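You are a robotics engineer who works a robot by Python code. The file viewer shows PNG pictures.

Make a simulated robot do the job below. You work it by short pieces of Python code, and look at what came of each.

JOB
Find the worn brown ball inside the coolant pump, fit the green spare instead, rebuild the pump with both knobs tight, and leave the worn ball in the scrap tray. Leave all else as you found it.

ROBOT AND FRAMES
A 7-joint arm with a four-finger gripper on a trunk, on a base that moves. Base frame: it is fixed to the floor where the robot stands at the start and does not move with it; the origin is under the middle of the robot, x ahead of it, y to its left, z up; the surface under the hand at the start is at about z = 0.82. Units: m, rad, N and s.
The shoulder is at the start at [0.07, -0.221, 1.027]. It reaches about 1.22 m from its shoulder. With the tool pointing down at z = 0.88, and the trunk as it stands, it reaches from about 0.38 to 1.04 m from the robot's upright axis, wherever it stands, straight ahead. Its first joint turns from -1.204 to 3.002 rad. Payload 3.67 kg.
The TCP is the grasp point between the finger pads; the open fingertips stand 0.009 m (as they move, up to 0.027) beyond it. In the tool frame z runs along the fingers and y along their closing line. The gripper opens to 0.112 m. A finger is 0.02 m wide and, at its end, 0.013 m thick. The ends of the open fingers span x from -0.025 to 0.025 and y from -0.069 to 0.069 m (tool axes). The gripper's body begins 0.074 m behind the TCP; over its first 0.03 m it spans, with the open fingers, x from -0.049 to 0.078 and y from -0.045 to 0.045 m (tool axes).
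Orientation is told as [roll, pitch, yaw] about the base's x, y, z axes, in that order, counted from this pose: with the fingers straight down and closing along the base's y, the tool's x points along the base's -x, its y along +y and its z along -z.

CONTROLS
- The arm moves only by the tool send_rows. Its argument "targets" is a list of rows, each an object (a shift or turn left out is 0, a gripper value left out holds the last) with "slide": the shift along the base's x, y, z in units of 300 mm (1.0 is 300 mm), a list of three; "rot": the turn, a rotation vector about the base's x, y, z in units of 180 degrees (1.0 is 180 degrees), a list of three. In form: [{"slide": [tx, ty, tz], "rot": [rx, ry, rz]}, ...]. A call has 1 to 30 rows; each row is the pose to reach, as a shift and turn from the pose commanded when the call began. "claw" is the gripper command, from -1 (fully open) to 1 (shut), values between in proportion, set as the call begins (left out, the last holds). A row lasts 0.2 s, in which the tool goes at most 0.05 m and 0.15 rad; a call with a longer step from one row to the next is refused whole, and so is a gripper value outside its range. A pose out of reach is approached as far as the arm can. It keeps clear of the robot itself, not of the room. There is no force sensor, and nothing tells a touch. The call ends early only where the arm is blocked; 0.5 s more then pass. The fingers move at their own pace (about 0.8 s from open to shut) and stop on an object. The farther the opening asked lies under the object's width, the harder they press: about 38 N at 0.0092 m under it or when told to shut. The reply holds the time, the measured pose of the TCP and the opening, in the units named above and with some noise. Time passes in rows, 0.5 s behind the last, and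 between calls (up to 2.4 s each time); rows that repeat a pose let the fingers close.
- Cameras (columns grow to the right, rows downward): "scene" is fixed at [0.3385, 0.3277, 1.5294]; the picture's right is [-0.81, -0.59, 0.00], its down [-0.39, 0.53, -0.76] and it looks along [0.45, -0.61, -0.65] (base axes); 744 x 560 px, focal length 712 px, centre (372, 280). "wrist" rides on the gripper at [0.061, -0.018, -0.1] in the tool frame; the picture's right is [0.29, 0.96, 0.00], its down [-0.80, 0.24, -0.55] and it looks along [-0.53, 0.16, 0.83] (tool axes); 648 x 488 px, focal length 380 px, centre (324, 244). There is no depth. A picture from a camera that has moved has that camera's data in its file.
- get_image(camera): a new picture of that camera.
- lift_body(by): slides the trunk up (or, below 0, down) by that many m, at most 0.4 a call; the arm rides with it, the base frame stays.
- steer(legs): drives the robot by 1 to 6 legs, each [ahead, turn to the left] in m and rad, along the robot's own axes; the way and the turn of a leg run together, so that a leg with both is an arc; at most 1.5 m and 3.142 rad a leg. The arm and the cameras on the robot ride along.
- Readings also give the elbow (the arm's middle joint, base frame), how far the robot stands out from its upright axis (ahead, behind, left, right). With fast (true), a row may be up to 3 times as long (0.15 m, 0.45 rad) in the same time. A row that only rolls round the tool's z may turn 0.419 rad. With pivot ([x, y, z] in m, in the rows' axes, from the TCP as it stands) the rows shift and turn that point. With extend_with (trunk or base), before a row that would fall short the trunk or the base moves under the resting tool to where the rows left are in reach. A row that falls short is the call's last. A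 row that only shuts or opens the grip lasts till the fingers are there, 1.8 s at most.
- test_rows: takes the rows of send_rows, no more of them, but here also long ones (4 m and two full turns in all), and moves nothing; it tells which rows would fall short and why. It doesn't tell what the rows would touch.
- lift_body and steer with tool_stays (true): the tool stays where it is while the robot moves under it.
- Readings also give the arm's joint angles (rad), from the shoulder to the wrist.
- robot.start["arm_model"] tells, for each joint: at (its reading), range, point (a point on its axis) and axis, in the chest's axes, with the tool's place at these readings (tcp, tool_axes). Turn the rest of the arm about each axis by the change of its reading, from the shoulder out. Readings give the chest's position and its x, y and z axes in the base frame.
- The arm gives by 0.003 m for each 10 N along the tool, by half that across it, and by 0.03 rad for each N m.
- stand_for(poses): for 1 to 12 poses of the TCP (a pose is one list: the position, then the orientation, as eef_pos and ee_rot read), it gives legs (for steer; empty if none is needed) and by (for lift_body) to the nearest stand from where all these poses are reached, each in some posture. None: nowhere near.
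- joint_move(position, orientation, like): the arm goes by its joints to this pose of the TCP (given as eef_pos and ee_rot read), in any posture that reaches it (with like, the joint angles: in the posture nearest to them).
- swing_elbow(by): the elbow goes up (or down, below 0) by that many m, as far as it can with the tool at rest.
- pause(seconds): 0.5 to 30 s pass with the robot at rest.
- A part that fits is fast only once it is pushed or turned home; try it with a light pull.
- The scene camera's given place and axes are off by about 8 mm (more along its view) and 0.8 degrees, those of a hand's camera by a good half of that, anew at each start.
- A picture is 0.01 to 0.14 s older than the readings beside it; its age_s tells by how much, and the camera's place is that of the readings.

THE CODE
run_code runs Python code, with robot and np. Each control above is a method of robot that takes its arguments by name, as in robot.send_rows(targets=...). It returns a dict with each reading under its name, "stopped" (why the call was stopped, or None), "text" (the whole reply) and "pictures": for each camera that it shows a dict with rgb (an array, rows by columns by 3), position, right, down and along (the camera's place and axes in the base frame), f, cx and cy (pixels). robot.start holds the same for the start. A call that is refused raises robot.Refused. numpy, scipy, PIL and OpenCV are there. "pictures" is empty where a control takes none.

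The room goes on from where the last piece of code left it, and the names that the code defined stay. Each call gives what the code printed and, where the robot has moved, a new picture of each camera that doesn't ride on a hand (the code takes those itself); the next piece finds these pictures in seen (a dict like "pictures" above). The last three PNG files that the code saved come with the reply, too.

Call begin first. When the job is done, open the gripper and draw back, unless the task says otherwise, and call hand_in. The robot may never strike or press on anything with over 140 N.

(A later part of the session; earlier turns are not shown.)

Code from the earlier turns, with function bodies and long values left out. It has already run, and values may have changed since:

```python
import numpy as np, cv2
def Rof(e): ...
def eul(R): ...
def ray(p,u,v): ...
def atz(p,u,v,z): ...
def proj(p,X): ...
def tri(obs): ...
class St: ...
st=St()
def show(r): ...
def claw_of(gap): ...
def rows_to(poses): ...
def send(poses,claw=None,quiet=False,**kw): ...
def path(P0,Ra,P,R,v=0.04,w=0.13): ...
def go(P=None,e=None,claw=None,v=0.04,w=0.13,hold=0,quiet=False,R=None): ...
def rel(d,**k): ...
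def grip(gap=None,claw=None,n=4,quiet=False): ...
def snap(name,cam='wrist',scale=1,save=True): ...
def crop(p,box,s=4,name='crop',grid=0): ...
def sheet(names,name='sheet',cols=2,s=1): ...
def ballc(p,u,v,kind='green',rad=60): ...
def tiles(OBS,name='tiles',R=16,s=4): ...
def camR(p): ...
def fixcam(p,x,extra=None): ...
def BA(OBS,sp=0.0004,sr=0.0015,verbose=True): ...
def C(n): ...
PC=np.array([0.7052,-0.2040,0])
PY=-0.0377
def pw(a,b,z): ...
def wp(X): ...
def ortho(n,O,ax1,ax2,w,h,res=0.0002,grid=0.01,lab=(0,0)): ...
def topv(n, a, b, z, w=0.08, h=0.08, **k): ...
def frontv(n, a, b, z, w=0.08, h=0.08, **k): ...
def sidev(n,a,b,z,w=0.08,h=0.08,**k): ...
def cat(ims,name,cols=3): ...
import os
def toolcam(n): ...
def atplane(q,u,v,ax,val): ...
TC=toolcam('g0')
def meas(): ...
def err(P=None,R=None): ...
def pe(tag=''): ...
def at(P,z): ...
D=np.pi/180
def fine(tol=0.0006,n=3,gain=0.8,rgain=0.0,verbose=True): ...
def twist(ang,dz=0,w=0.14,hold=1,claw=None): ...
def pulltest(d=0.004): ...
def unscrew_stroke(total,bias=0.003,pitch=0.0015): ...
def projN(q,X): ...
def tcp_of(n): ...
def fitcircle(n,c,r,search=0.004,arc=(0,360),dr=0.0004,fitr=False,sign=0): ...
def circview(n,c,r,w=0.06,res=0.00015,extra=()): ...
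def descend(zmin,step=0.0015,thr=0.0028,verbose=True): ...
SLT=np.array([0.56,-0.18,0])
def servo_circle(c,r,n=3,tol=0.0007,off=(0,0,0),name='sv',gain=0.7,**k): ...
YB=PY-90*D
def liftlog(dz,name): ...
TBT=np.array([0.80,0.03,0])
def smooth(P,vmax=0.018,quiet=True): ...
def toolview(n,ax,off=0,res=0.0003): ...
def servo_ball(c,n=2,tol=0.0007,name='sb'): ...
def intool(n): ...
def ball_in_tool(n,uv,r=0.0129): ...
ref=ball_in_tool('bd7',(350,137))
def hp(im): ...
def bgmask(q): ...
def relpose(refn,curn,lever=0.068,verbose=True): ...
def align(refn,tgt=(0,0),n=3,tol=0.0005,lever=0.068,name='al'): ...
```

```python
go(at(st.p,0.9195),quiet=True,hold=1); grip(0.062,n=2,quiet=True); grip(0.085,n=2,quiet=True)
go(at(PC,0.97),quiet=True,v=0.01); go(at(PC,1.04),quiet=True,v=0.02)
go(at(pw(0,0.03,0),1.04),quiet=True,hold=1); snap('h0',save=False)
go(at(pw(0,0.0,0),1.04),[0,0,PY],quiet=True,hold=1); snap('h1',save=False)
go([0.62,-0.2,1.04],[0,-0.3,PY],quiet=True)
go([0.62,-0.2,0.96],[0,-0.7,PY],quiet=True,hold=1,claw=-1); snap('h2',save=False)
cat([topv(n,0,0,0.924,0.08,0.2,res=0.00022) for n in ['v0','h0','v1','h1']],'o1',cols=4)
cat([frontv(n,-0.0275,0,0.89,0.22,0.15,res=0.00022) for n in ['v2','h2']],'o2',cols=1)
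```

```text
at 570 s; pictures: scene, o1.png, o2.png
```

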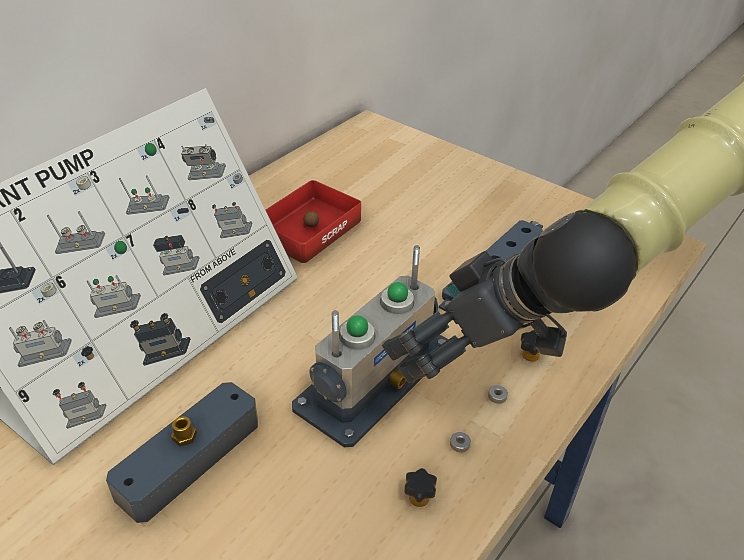

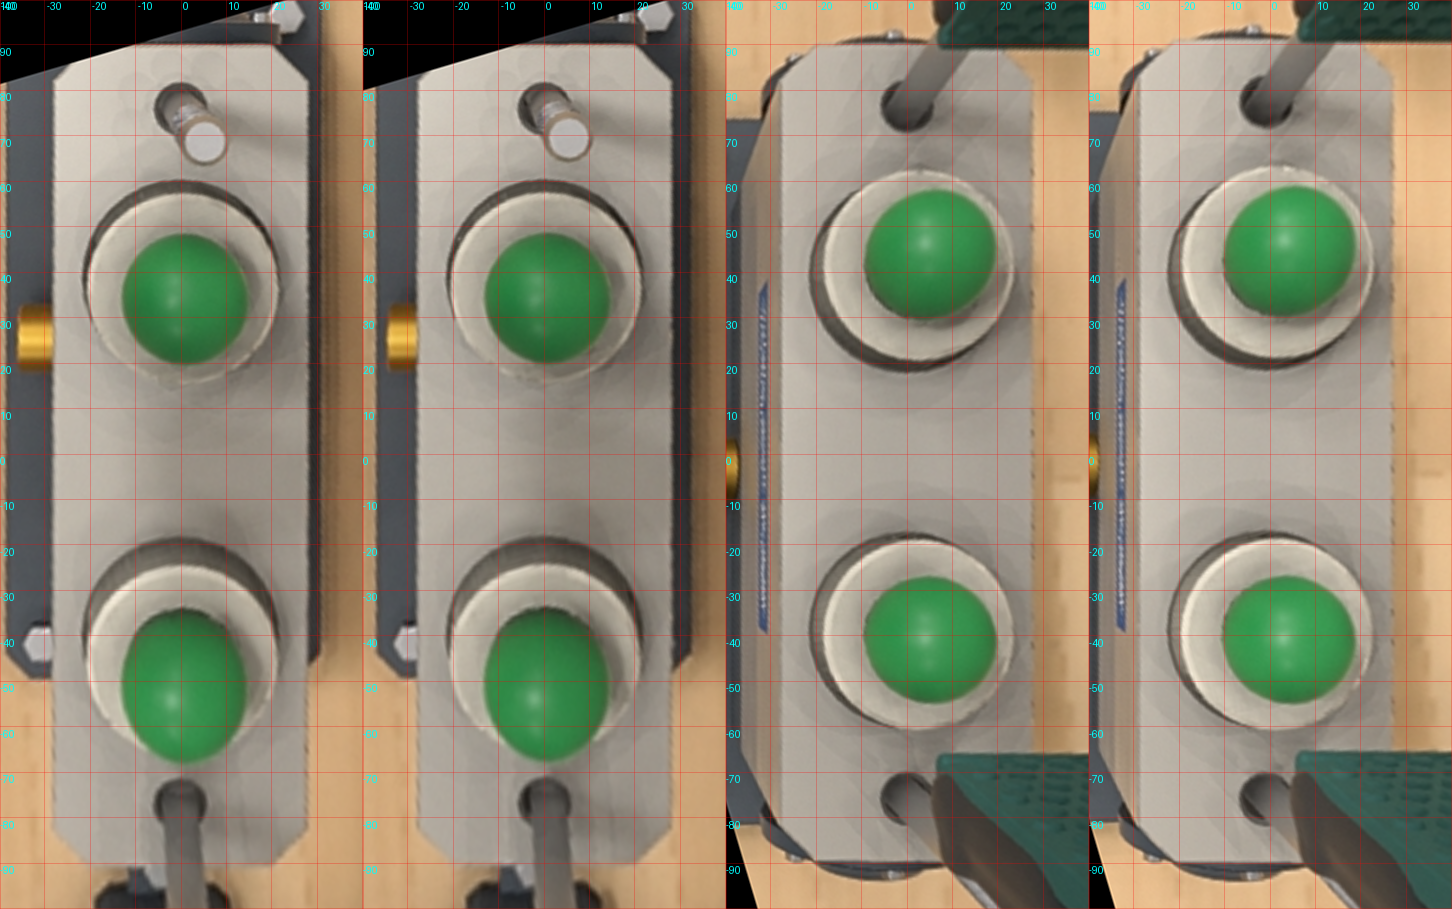

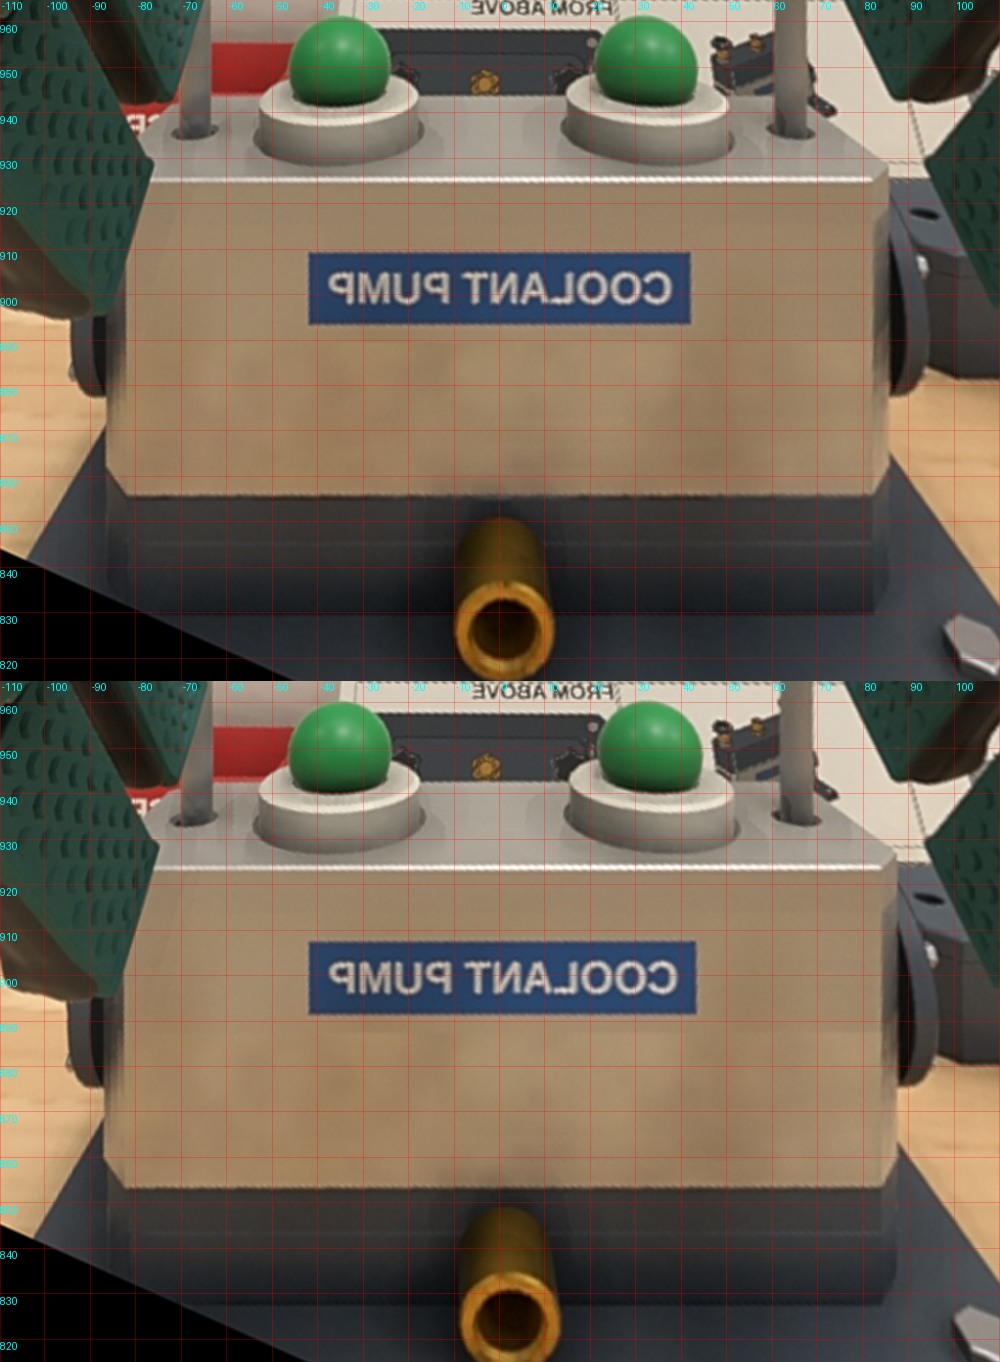

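```python
def fit_tool(n,c,r,**k):
    # circle normal to tool z, fitted in tool coordinates; depth from its apparent radius
    global C
    C0=C; C=lambda nn: intool(nn)
    try: cc,rr,s=fitcircle(n,c,r,fitr=True,**k)
    finally: C=C0
    o=TC['position']; return o+(cc-o)*r/rr,cc,rr,s
for n in ['tb0','tb3','tb6','tb8','u1','u2']: print(n,*[np.round(np.array(v)*1000,2) for v in fit_tool(n,[0,0,-0.033],0.0099,search=0.003)])
go([0.60,-0.2,1.02],[0,-0.3,PY],quiet=True); go([0.60,-0.15,1.07],[0,0,PY],quiet=True,claw=claw_of(0.085))
go(at(TBT,1.07),[0,0,YB],quiet=True); go(at(TBT,0.92),quiet=True,v=0.025,hold=1); fine(n=1)
cc,rr,P=servo_circle(at(TBT,0.8875),0.0099,name='i0',n=1,fitr=True)
go(at(TBT,0.856),quiet=True,v=0.008,hold=1); pe()
refT=fit_tool('tb6',[0,0,-0.033],0.0099,search=0.003)[0]
for k in range(4):
    snap('i1',save=False); d=fit_tool('i1',[0,0,-0.033],0.0099,search=0.004)[0]-refT; print(d*1000)
    if np.linalg.norm(d)<0.0007 or k==3: break
    P0=st.p.copy(); st.p=st.p-st.R@np.clip(d,-0.003,0.003)*0.7; send([(P0,st.R)]*2,quiet=True)
sheet(['u2','i1'],'s1')
```

```text
tb0 [  0.38   0.46 -32.99] [  0.4    0.46 -33.  ] 9.9 8205.58
tb3 [  0.33   0.48 -32.96] [  0.37   0.47 -33.  ] 9.89 8311.81
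tb6 [  0.23   0.52 -32.84] [  0.37   0.49 -33.  ] 9.88 8286.36
tb8 [  0.25   0.52 -32.87] [  0.37   0.49 -33.  ] 9.88 8448.27
u1 [  0.37   0.41 -33.06] [  0.31   0.42 -33.  ] 9.91 8089.74
u2 [ -0.07   0.51 -33.66] [ -0.68   0.64 -33.  ] 9.99 8086.63
fine 1 [-1.2  2.6  1.3] [ 5.1 -0.7 -3.7]
 servo 0 off mm [ 0.96 -2.01] c [0.7998 0.0306 0.8875] r 0.0095 s 2.1 z 0.9213
 servo 1 off mm [ 0.86 -1.84] c [0.7997 0.0305 0.8875] r 0.0095 s 2.1 z 0.9210
 err mm [-0.5  1.7  0.1] mrad [ 1.7  0.5 -0.7] gap 0.085 q7 2.47
[ 3.6116 -4.5412 -0.6854]
[ 4.6471  0.2247 -0.984 ]
[3.607  0.7626 0.6474]
[ 4.6157 -4.1133 -0.4162]
at 582 s; pictures: scene, s1.png
```

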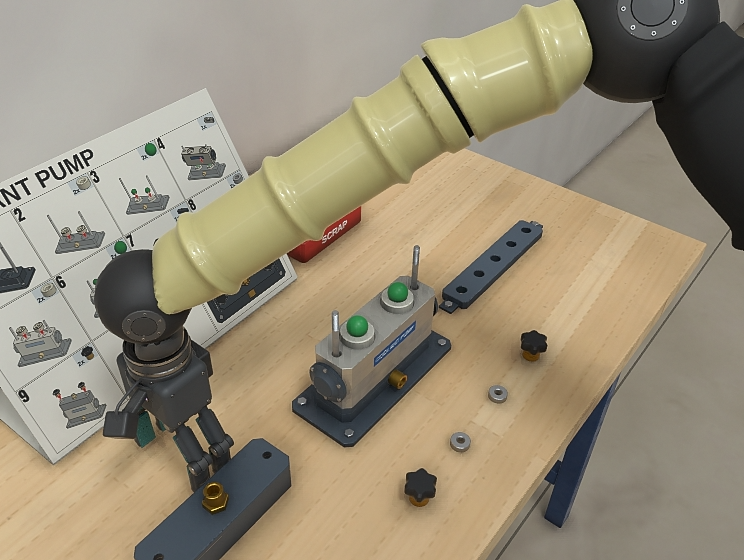

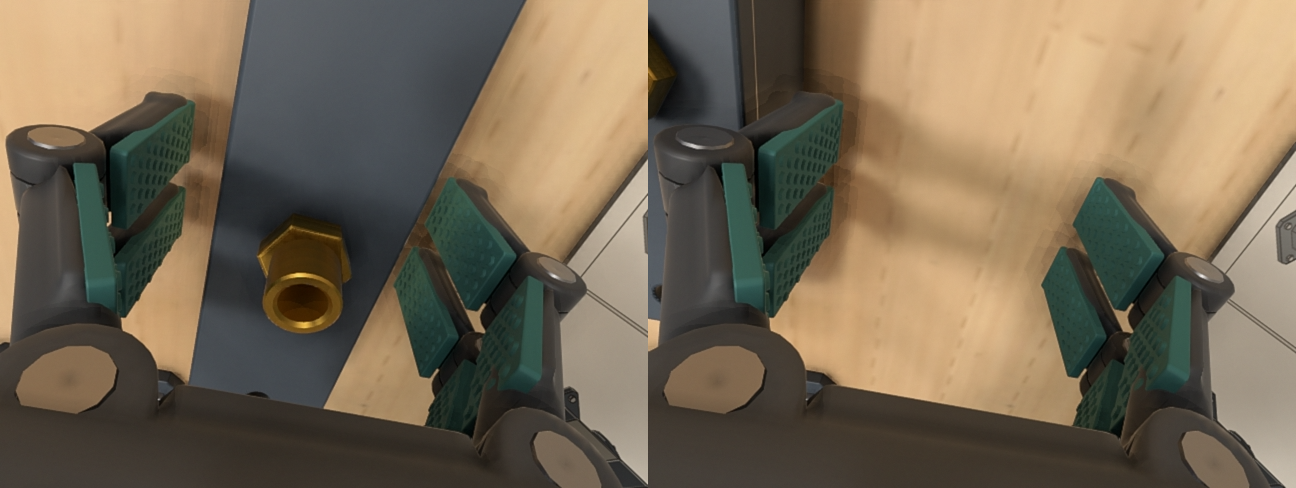

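```python
snap('j0s',cam='scene',save=False)
rel([0.004,0,0.0],quiet=True); go(at(st.p,0.96),quiet=True,v=0.012); go([0.73,0.04,1.03],quiet=True,v=0.02,hold=1); snap('j1',save=False); snap('j1s',cam='scene',save=False)
go([0.66,-0.02,1.06],[0,0,-0.3],quiet=True,hold=1); snap('j2',save=False)
go([0.62,-0.3,1.10],[0,0,0],quiet=True,hold=1); snap('j3s',cam='scene',save=False)
sheet(['i0','u3','j1','j2'],'s1'); crop('j0s',(100,380,330,560),5,'crop')
```

```text
at 591 s; pictures: scene, s1.png, crop.png
```

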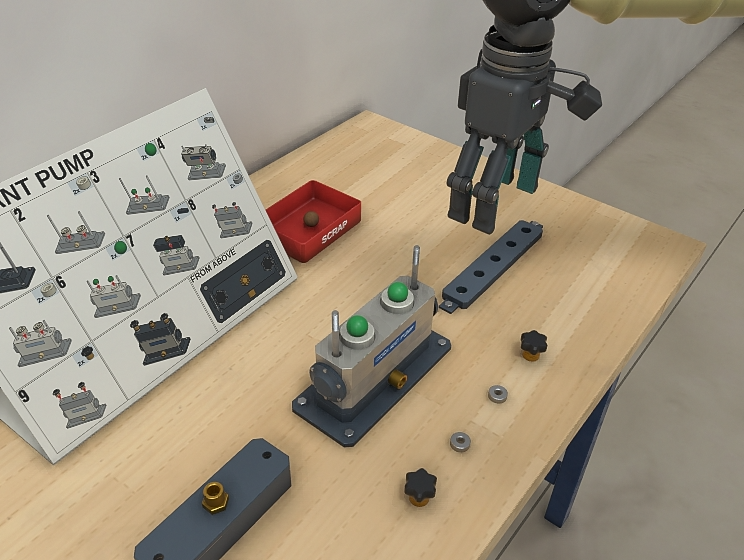

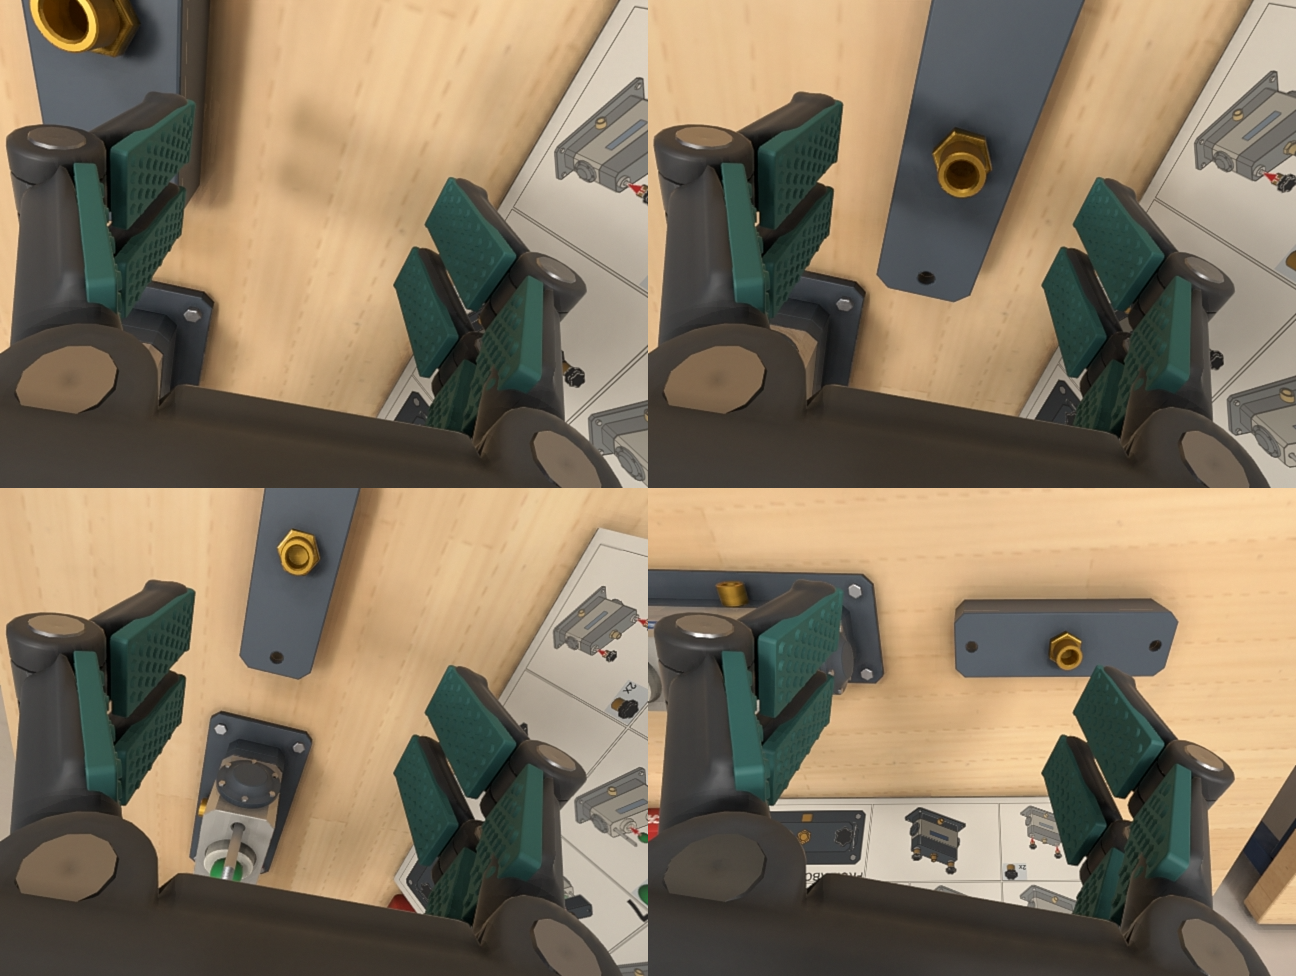

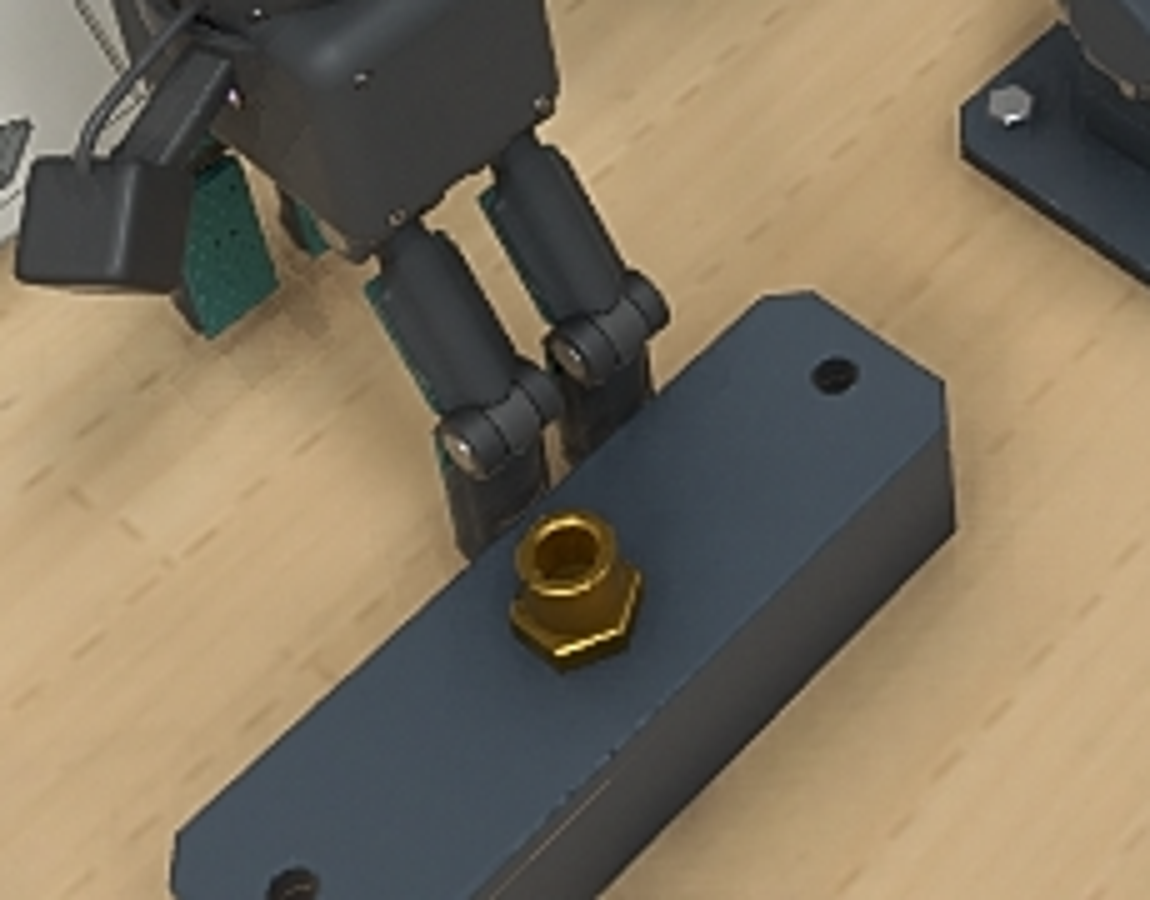

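```python
F=tri([(C('j1'),296,67),(C('j2'),421,169),(C('j3s'),213,491)]); print(F)
hs_=[]
for n,uv in [('j2',(324,158)),('j2',(508,157)),('j1',(276,169)),('j3s',(266.5,455))]:
    c,r_,s_=fitcircle(n,atz(C(n),*uv,0.8635),0.0055,search=0.002,fitr=True,sign=-1); print(n,c,r_,s_); hs_.append(c)
v=hs_[1]-hs_[0]; TY=np.arctan2(-v[0],v[1]); print('yaw',TY,np.linalg.norm(v),(hs_[0]+hs_[1])/2)
TB2=at(F[0],0)
go([0.66,-0.05,1.07],[0,0,-0.6],quiet=True); go(at(TB2,1.0),[0,0,TY-90*D],quiet=True); go(at(TB2,0.93),quiet=True,v=0.02,hold=1); fine(n=1)
snap('i0',save=False); cc,rr,s_=fitcircle('i0',at(TB2,0.8875),0.0099,fitr=True); print(cc,rr,s_)
Rt=tcp_of('i0')[1]; ortho('i0',at(cc,0.8635),Rt[:,1],Rt[:,0],0.1,0.2,res=0.0002,grid=0.0275).save('o1.png'); sheet(['u3','i0'],'s1')
```

```text
(array([0.7101, 0.0692, 0.8873]), [[0.2, 1.4], [0.5, -0.8], [-0.5, 0.1]])
j2 [ 0.7102 -0.0065  0.8635] 0.005034073083908553 4.274826383098648
j2 [0.7117 0.1449 0.8635] 0.004877273500807954 4.869754812221982
j1 [ 0.7095 -0.0068  0.8635] 0.005056537866741176 4.732300000640725
j3s [ 0.7101 -0.0075  0.8635] 0.004785964227172353 4.378678411643457
yaw -0.010376020932952902 0.1514149863063651 [0.711  0.0692 0.8635]
fine 1 [-0.9  0.5  0.6] [ 3.7  2.5 -7.1]
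[0.7112 0.0681 0.8875] 0.009896027654757555 8.237311523685076
at 597 s; pictures: scene, o1.png, s1.png
```

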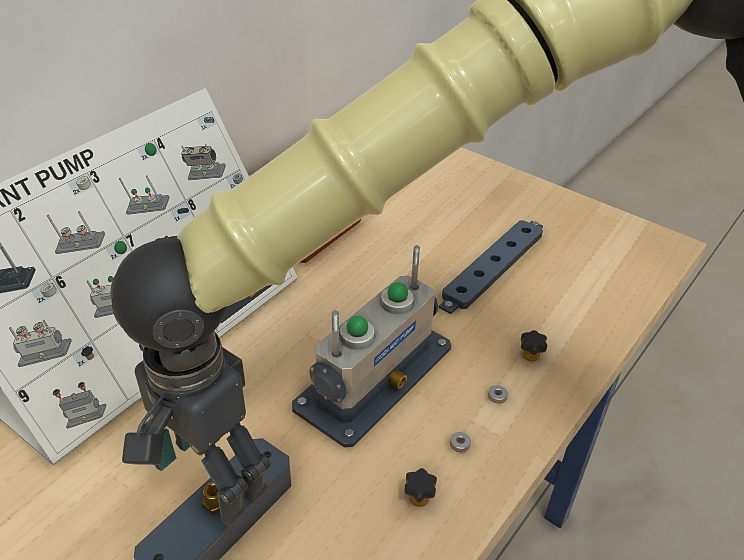

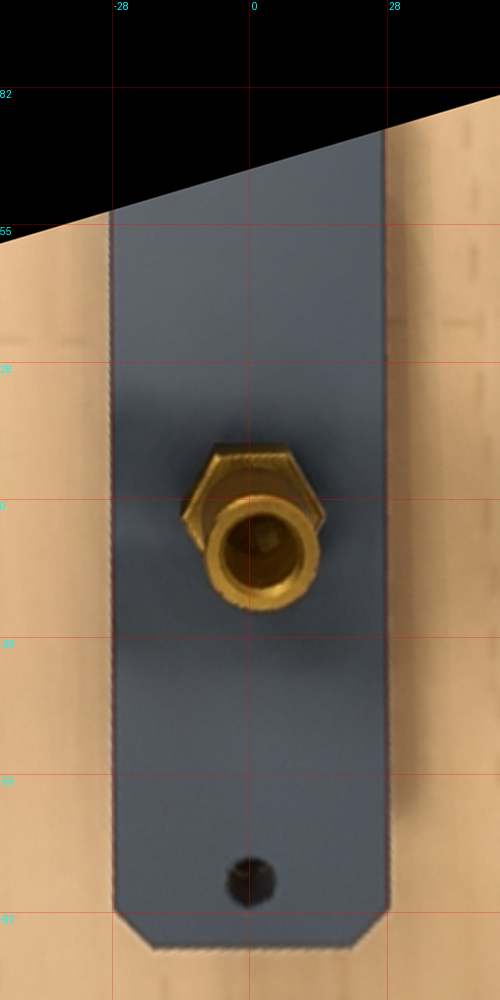

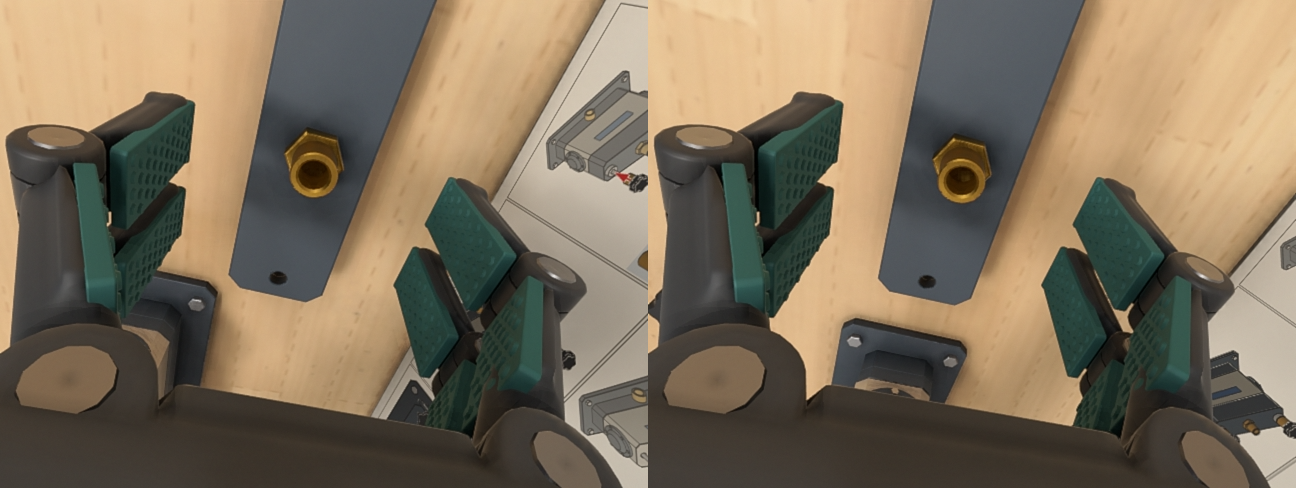

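```python
cc,rr,P=servo_circle(at(TB2,0.8875),0.0099,name='i0',n=1,fitr=True)
assert fitcircle('i0',cc,0.0099,search=0.001)[2]>6
go(at(TB2,0.8555),quiet=True,v=0.008,hold=1); pe()
refT=np.mean([fit_tool(n,[0,0,-0.033],0.0099,search=0.002)[0] for n in ['tb3','tb6','tb8']],0)
for k in range(4):
    snap('i1',save=False); f_=fit_tool('i1',[0,0,-0.033],0.0099,search=0.004); d=f_[0]-refT; print(d*1000,f_[3]); assert f_[3]>6
    if np.linalg.norm(d)<0.0007 or k==3: break
    P0=st.p.copy(); st.p=st.p-st.R@np.clip(d,-0.003,0.003)*0.7; send([(P0,st.R)]*2,quiet=True)
grip(0.064,n=2,quiet=True); grip(claw=1,n=3)
rel([0,0,0.012],v=0.004,quiet=True); snap('i2',save=False); print((fit_tool('i2',[0,0,-0.033],0.0099,search=0.004)[0]-refT)*1000)
smooth(at(TB2,1.064),vmax=0.025); go(e=[0,0,YB],quiet=True); smooth(at(PC,1.064),vmax=0.025); pe(); snap('i3',save=False); snap('i3s',cam='scene',save=False)
dT=fit_tool('i3',[0,0,-0.033],0.0099,search=0.004)[0]-refT; print(dT*1000)
relpose('tb8','i3',0.034)
for a_,b_ in [('tb4','tb5'),('tb5','tb6'),('tb6','tb7')]: relpose(a_,b_,0.034)
sheet(['tb8','i3'],'s1'); cat([crop(n,(290,150,470,360),4,'tmp') for n in ['tb8s','i3s']],'s2'); os.remove('tmp.png')
```

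```text
servo 0 off mm [ 1.91 -1.59] c [0.7112 0.0681 0.8875] r 0.0099 s 8.5 z 0.9306
 servo 1 off mm [-0.66  0.13] c [0.711  0.0678 0.8875] r 0.0099 s 8.6 z 0.9299
 err mm [ 1.6 -0.7  1. ] mrad [ 5.7 -0.1 -7.5] gap 0.085 q7 2.611
[ 0.8537 -1.467   2.1191] 8.59372197342307
[ 0.0523 -1.1034  0.8437] 8.4716469579889
[ 0.0106 -0.9289  0.7587] 8.208847866896745
[ 0.1659  0.9772 -1.3351] 8.381306744680108
t 604.0 pos [0.7088, 0.069, 0.855] rot [-0.001, 0.004, -1.588] gap 0.0556 stop None q [2.279, 0.12, 0.745, 1.733, -0.796, -0.922, 2.615]
[ 0.3545 -0.3941 -0.4235]
 err mm [-0.8 -2.2 -1.9] mrad [ 4.8  2.7 -2.7] gap 0.0556 q7 2.318
[ 0.0842 -0.2587 -0.1052]
tb8 i3 n 71 med res 0.04 d mm [ 0.72 -1.58 -1.86] mrad [ 1.5  6.1 -1.1] sd [0.2 0.1 0.1 0.5 0.6 0.2]
tb4 tb5 n 12 med res 0.07 d mm [ 0.49  0.1  16.44] mrad [-1.2 -2.6  0.6] sd [ 2.6  0.5  1.   3.6 10.   2.6]
tb5 tb6 n 45 med res 0.06 d mm [-0.07  0.36  8.28] mrad [-1.6 -0.2  0.1] sd [0.2 0.1 0.1 0.7 0.9 0.3]
tb6 tb7 n 50 med res 0.06 d mm [0.02 0.26 8.21] mrad [ 0.4 -0.4  0.4] sd [0.2 0.1 0.1 0.7 0.9 0.2]
at 612 s; pictures: scene, s1.png, s2.png
```

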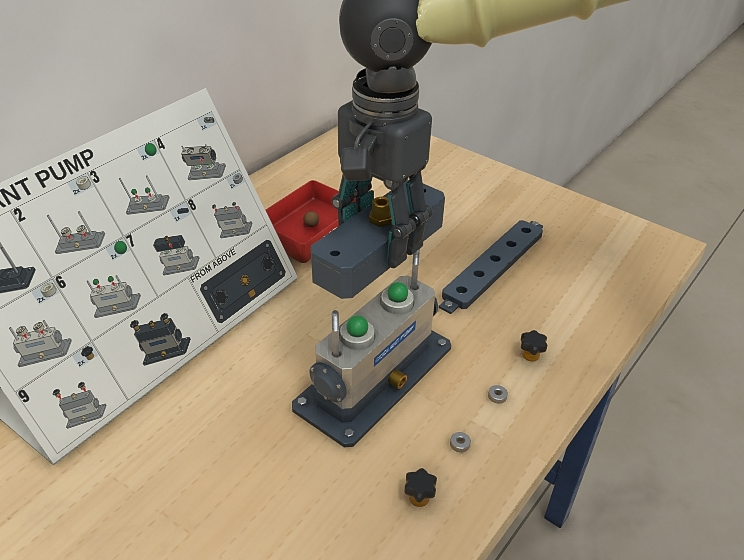

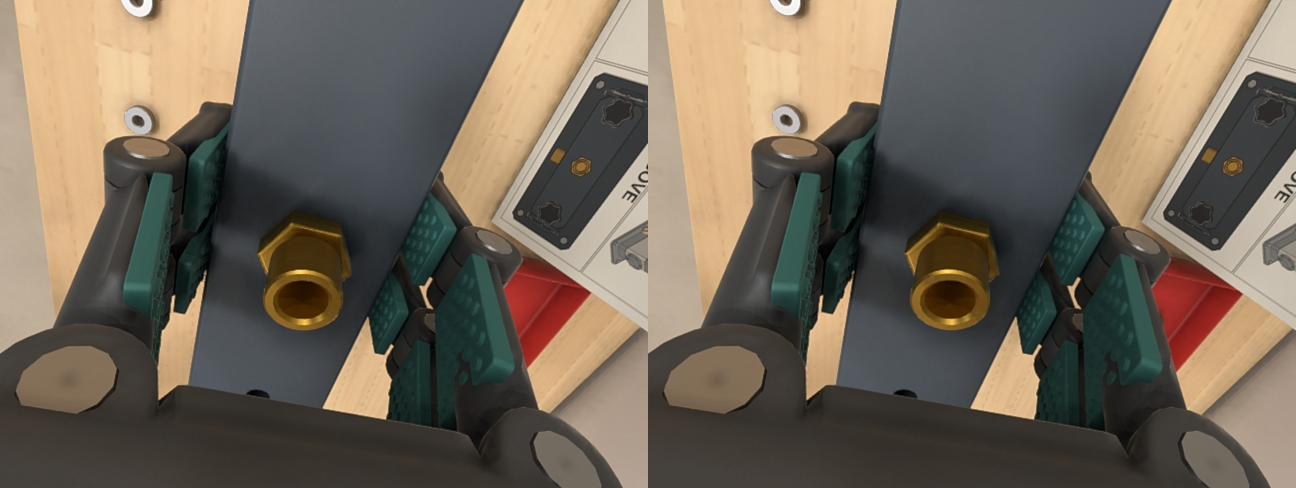

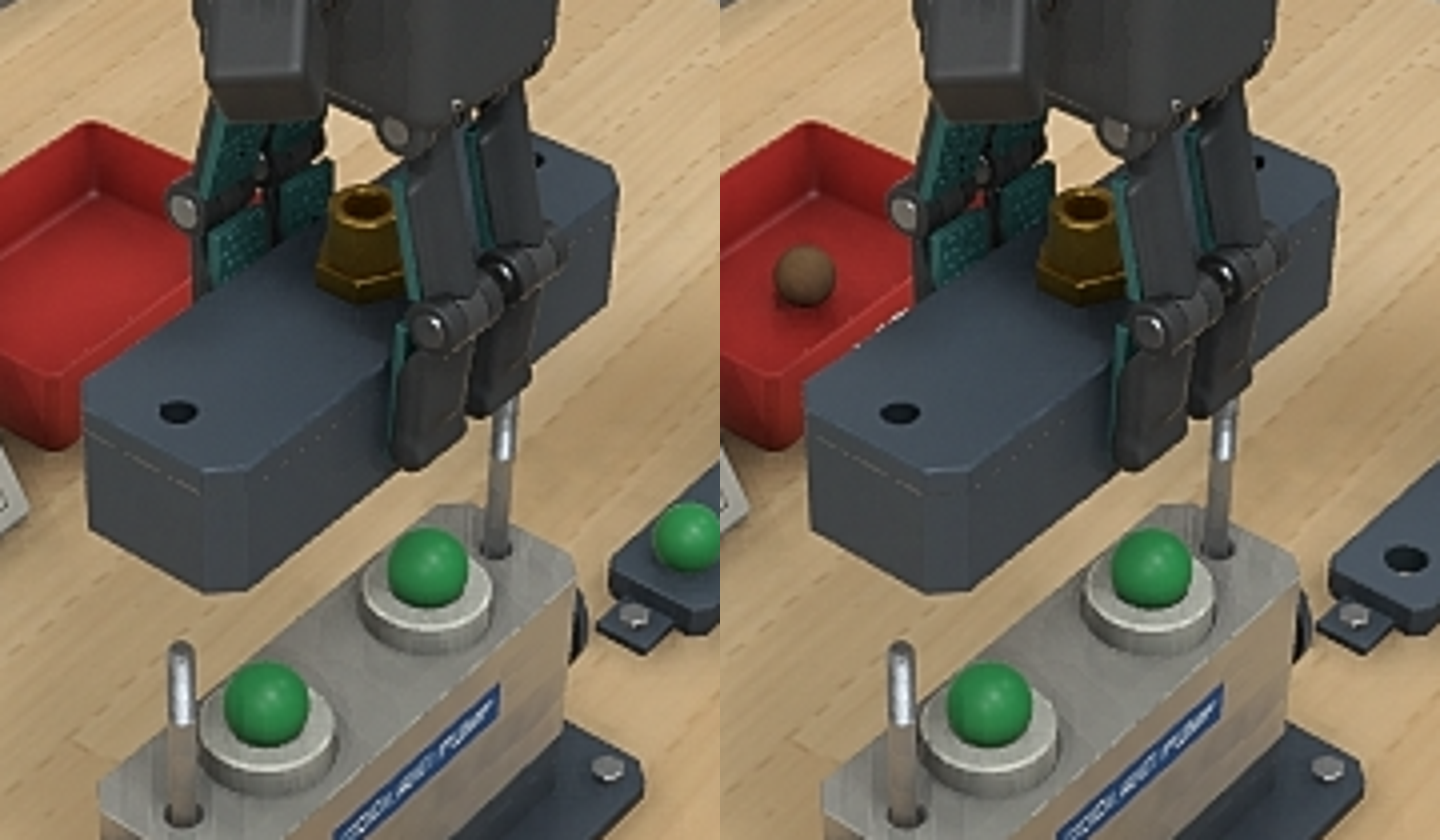

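```python
go(at(PC,1.032),quiet=True,v=0.006,hold=1); pe()
align('tb6',tgt=(0.0002,-0.0003),lever=0.034,tol=0.0005)
zc=descend(1.016,step=0.002,thr=0.0028); snap('i4',save=False); relpose('tb5','i4',0.034); print((fit_tool('i4',[0,0,-0.033],0.0099,search=0.004)[0]-refT)*1000); pe()
snap('i4s',cam='scene',save=False); cat([crop(n,(290,190,470,400),4,'tmp') for n in ['tb5s','i4s']],'s2'); os.remove('tmp.png')
```

```text
err mm [ 0.   0.6 -2.9] mrad [ 5.4  3.1 -2.8] gap 0.0556 q7 2.335
tb6 al n 58 med res 0.04 d mm [-0.62 -0.04  3.07] mrad [ 0.4  6.7 -0.5] sd [0.2 0.1 0.1 0.5 0.6 0.2]
tb6 al n 59 med res 0.03 d mm [-0.58 -0.11  3.13] mrad [ 0.4  6.6 -0.7] sd [0.2 0.1 0.1 0.5 0.7 0.2]
tb6 al n 58 med res 0.04 d mm [ 0.13 -0.65  3.58] mrad [ 0.4  7.3 -0.9] sd [0.2 0.1 0.1 0.5 0.7 0.2]
[(1.03, 1.0267, 1.028), (1.028, 1.0256, 1.0257), (1.026, 1.0241, 1.0231), (1.024, 1.0201, 1.0215), (1.022, 1.0188, 1.0188), (1.02, 1.0174, 1.0169), (1.018, 1.0157, 1.0157), (1.016, 1.0122, 1.0128)]
tb5 i4 n 41 med res 0.05 d mm [ 0.28 -0.04 -4.87] mrad [ 0.3  7.  -1. ] sd [0.3 0.2 0.1 1.1 1.2 0.4]
[ 0.023  -0.2207 -0.0509]
 err mm [ 0.4 -0.5 -3.8] mrad [ 5.3  4.7 -3. ] gap 0.0556 q7 2.342
at 620 s; pictures: scene, s2.png
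```

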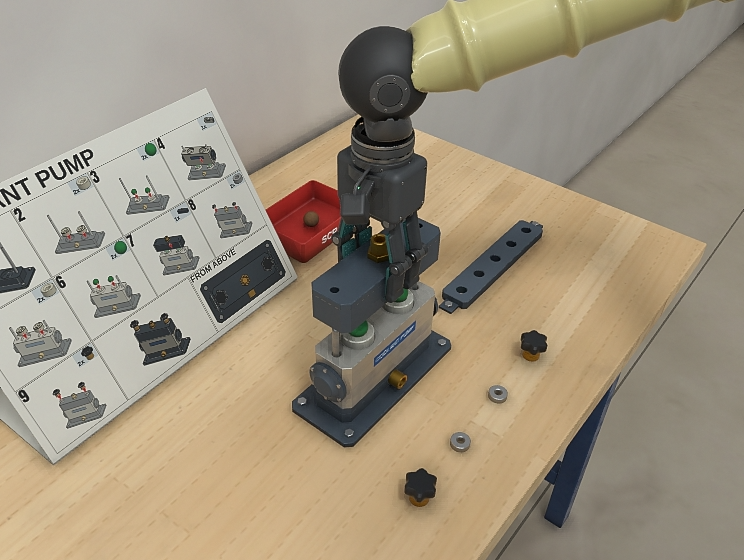

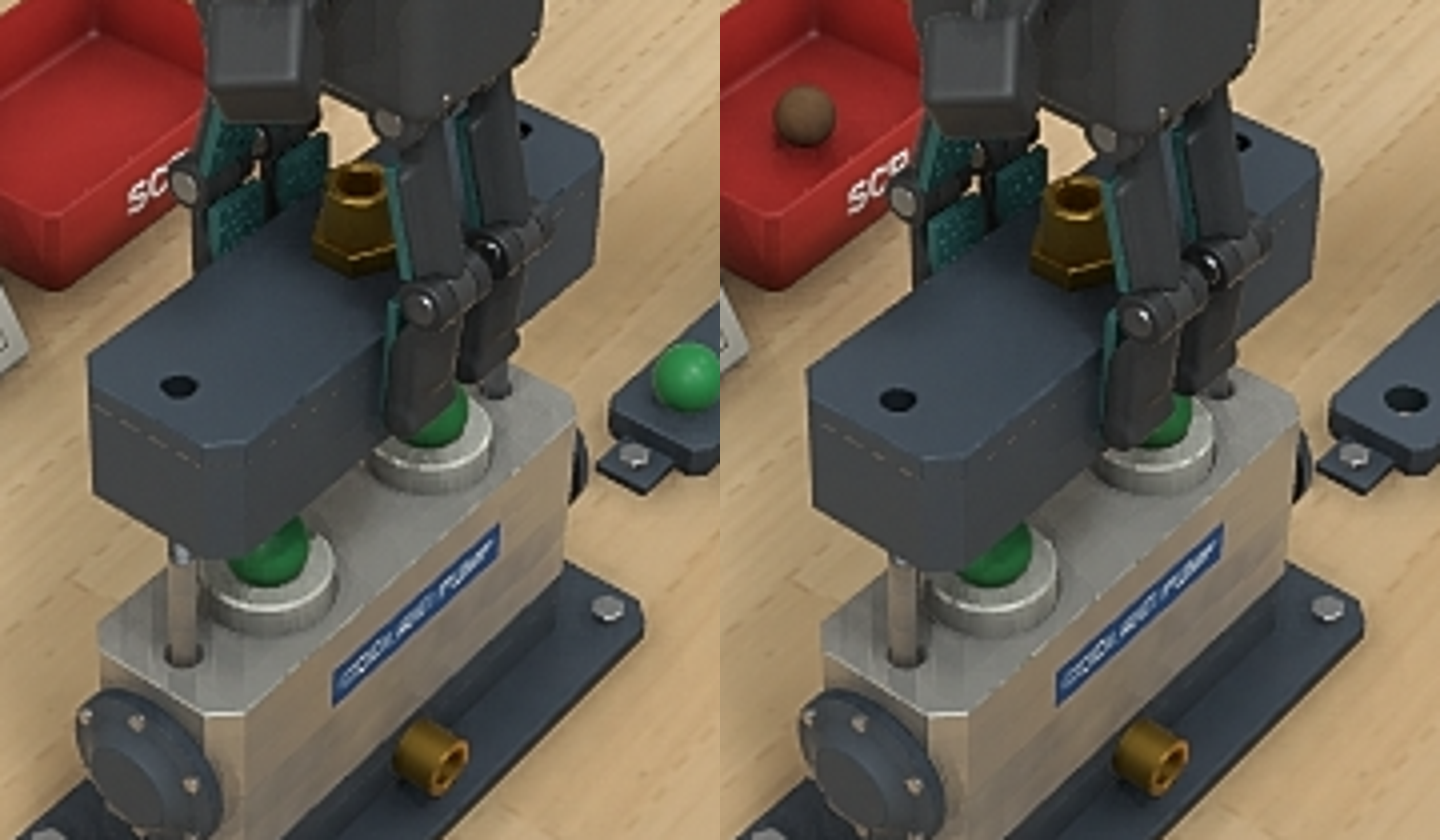

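```python
rel([-0.0005,0,0],quiet=True)
zc=descend(0.976,step=0.005,thr=0.003); snap('i5',save=False); relpose('tb2','i5',0.034)
assert st.p[2]<0.9765
zc=descend(0.953,step=0.0015,thr=0.0045); snap('i6',save=False); relpose('tb0','i6',0.034); print((fit_tool('i6',[0,0,-0.033],0.0099,search=0.004)[0]-refT)*1000); pe()
snap('i6s',cam='scene',save=False); cat([crop(n,(290,230,460,440),4,'tmp') for n in ['tbs0','i6s']],'s2'); os.remove('tmp.png')
```

```text
[(1.011, 1.0091, 1.0083), (1.006, 1.0045, 1.0043), (1.001, 0.9998, 0.9983), (0.996, 0.9938, 0.9945), (0.991, 0.9889, 0.9904), (0.986, 0.9855, 0.9854), (0.981, 0.98, 0.98), (0.976, 0.9739, 0.9758)]
tb2 i5 n 42 med res 0.07 d mm [0.41 0.08 4.75] mrad [2.8 6.6 2.8] sd [0.2 0.1 0.1 1.  0.8 0.3]
[(0.9745, 0.9748, 0.9753), (0.973, 0.9728, 0.9725), (0.9715, 0.9712, 0.9708), (0.97, 0.9673, 0.9685), (0.9685, 0.9678, 0.967), (0.967, 0.9661, 0.966), (0.9655, 0.963, 0.9633), (0.964, 0.9622, 0.963), (0.9625, 0.9611, 0.9601), (0.961, 0.9587, 0.9598), (0.9595, 0.9583, 0.9593), (0.958, 0.9583, 0.9593), (0.9565, 0.9582, 0.9593), (0.955, 0.9581, 0.9593), (0.9535, 0.9581, 0.9584)]
tb0 i6 n 39 med res 0.04 d mm [-0.12 -0.35 -0.1 ] mrad [-0.7  4.6  0.1] sd [0.2 0.1 0.1 1.  0.7 0.3]
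[ 0.0803 -0.241  -0.1386]
 err mm [ 0.2 -0.2  4.6] mrad [ 3.   2.2 -1. ] gap 0.0556 q7 2.37
at 632 s; pictures: scene, s2.png
```

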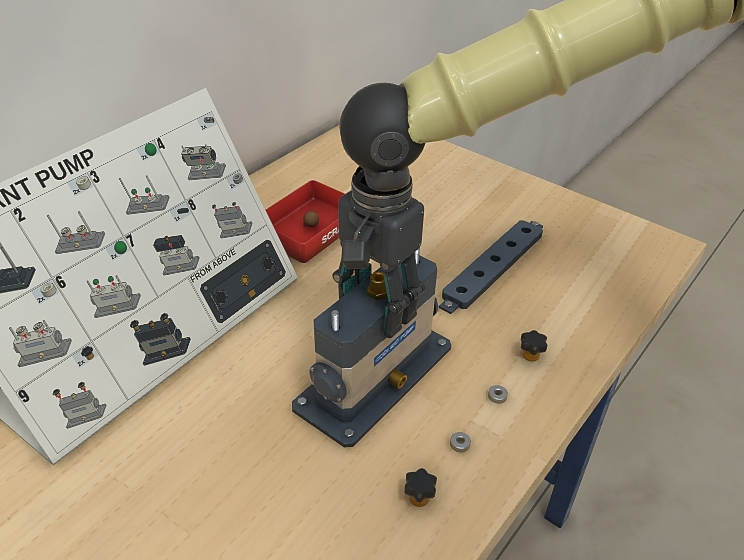

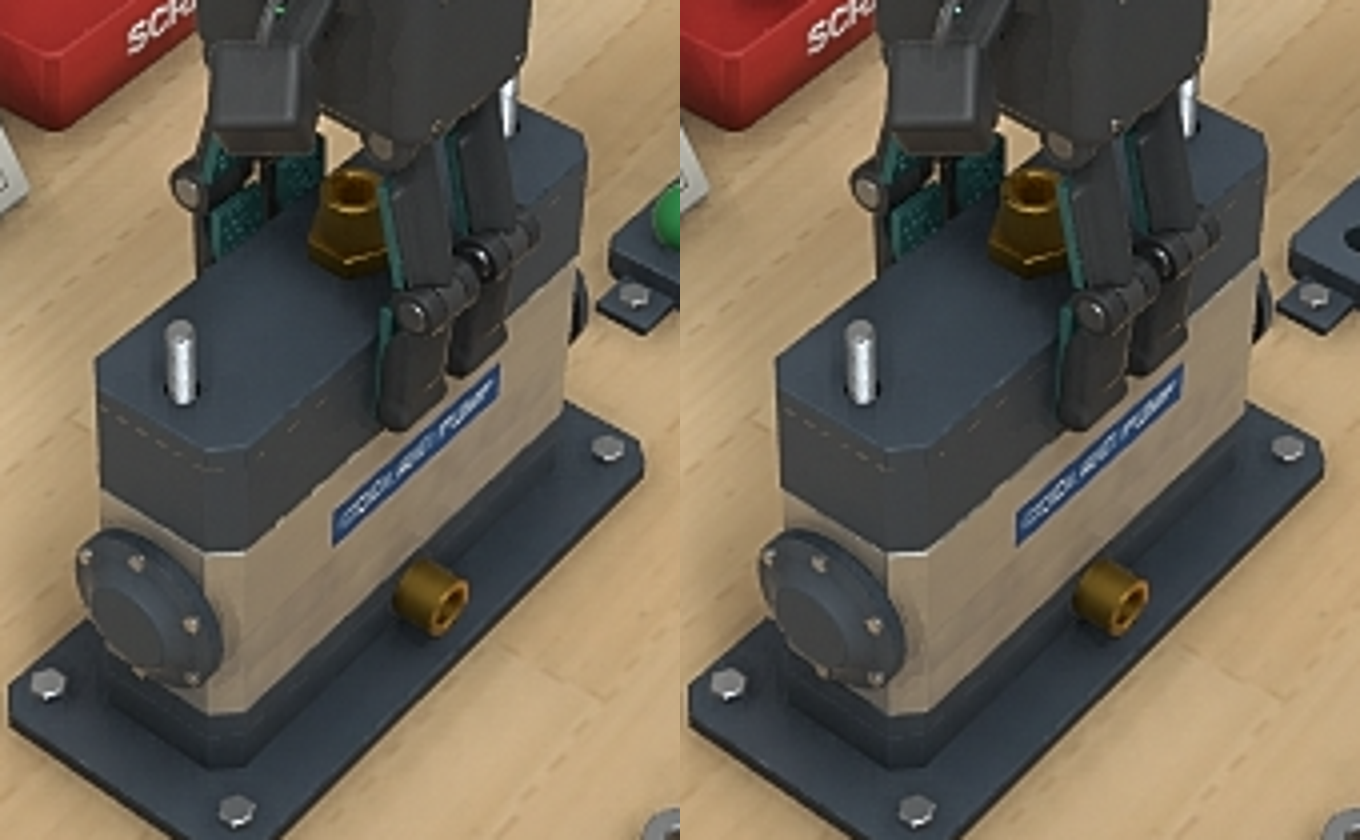

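```python
go(at(st.p,0.958),quiet=True,hold=1); grip(0.062,n=2,quiet=True); grip(0.085,n=2,quiet=True)
go(at(PC,1.05),quiet=True,v=0.02)
def pick_spacer(T,tag):
    go(at(T,1.05),[0,0,PY],quiet=True,claw=claw_of(0.042)); go(at(T,0.89),quiet=True,v=0.03,hold=1); fine(n=1)
    snap(tag+'0',save=False); cc,rr,s_=fitcircle(tag+'0',at(T,0.8295),0.012,fitr=True); print(cc,rr,s_); assert s_>5.5 and abs(rr-0.012)<0.0006
    go(at(cc,0.858),quiet=True,v=0.01,hold=1)
    cc,rr,P=servo_circle(cc,0.012,name=tag+'1',n=2,fitr=True); assert abs(rr-0.012)<0.0006
    e0=err()[0][2]; zc=descend(0.840,thr=0.0022); print('contact',zc)
    rel([0,0,0.001+max(0,err()[0][2]-e0)],quiet=True,hold=1); print('z',meas()[0][2])
    grip(0.028,n=2,quiet=True); grip(0.015,n=3); snap(tag+'2',save=False); assert st.last['finger_gap']>0.019
    rel([0,0,0.01],v=0.004,quiet=True); rel([0,0,0.04],v=0.015,quiet=True); snap(tag+'3',save=False)
    print([np.round(np.array(v)*1000,2) for v in fit_tool(tag+'3',[0,0,0.018],0.012,search=0.003)])
pick_spacer(SLT,'m'); print([np.round(np.array(v)*1000,2) for v in fit_tool('p10',[0,0,0.018],0.012,search=0.003)])
sheet(['m0','m1','m2','m3'],'s1')
```

```text
fine 1 [ 0.2 -0.4 -0. ] [-2.8  2.8  0.4]
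[ 0.5608 -0.1775  0.8295] 0.011598617574097636 6.76629304122731
 servo 0 off mm [0.61 0.5 ] c [ 0.5595 -0.177   0.8295] r 0.0120 s 6.6 z 0.8595
 servo 1 off mm [1.04 0.64] c [ 0.5595 -0.177   0.8295] r 0.0120 s 6.7 z 0.8599
 servo 2 off mm [-0.36  0.34] c [ 0.5608 -0.1786  0.8295] r 0.0119 s 6.3 z 0.8595
[(0.8565, 0.8581, 0.8576), (0.855, 0.8554, 0.8556), (0.8535, 0.8557, 0.8559), (0.852, 0.8539, 0.8543), (0.8505, 0.8518, 0.8515), (0.849, 0.8509, 0.8508), (0.8475, 0.8493, 0.85), (0.846, 0.8477, 0.8468), (0.8445, 0.8473, 0.8463), (0.843, 0.8473, 0.8463)]
contact 0.8472558429797619
z 0.8472284475552868
t 653.2 pos [0.5602, -0.1774, 0.849] rot [-0.001, 0.003, -0.038] gap 0.0217 stop None q [2.311, 0.792, 0.803, 2.258, -1.276, -1.129, 1.239]
[array([-0.67,  0.41, 18.97]), array([-0.17,  0.31, 18.  ]), np.float64(11.91), np.float64(6933.43)]
[array([-0.49,  1.17, 19.15]), array([ 0.11,  1.04, 18.  ]), np.float64(11.89), np.float64(7131.35)]
at 655 s; pictures: scene, s1.png
```

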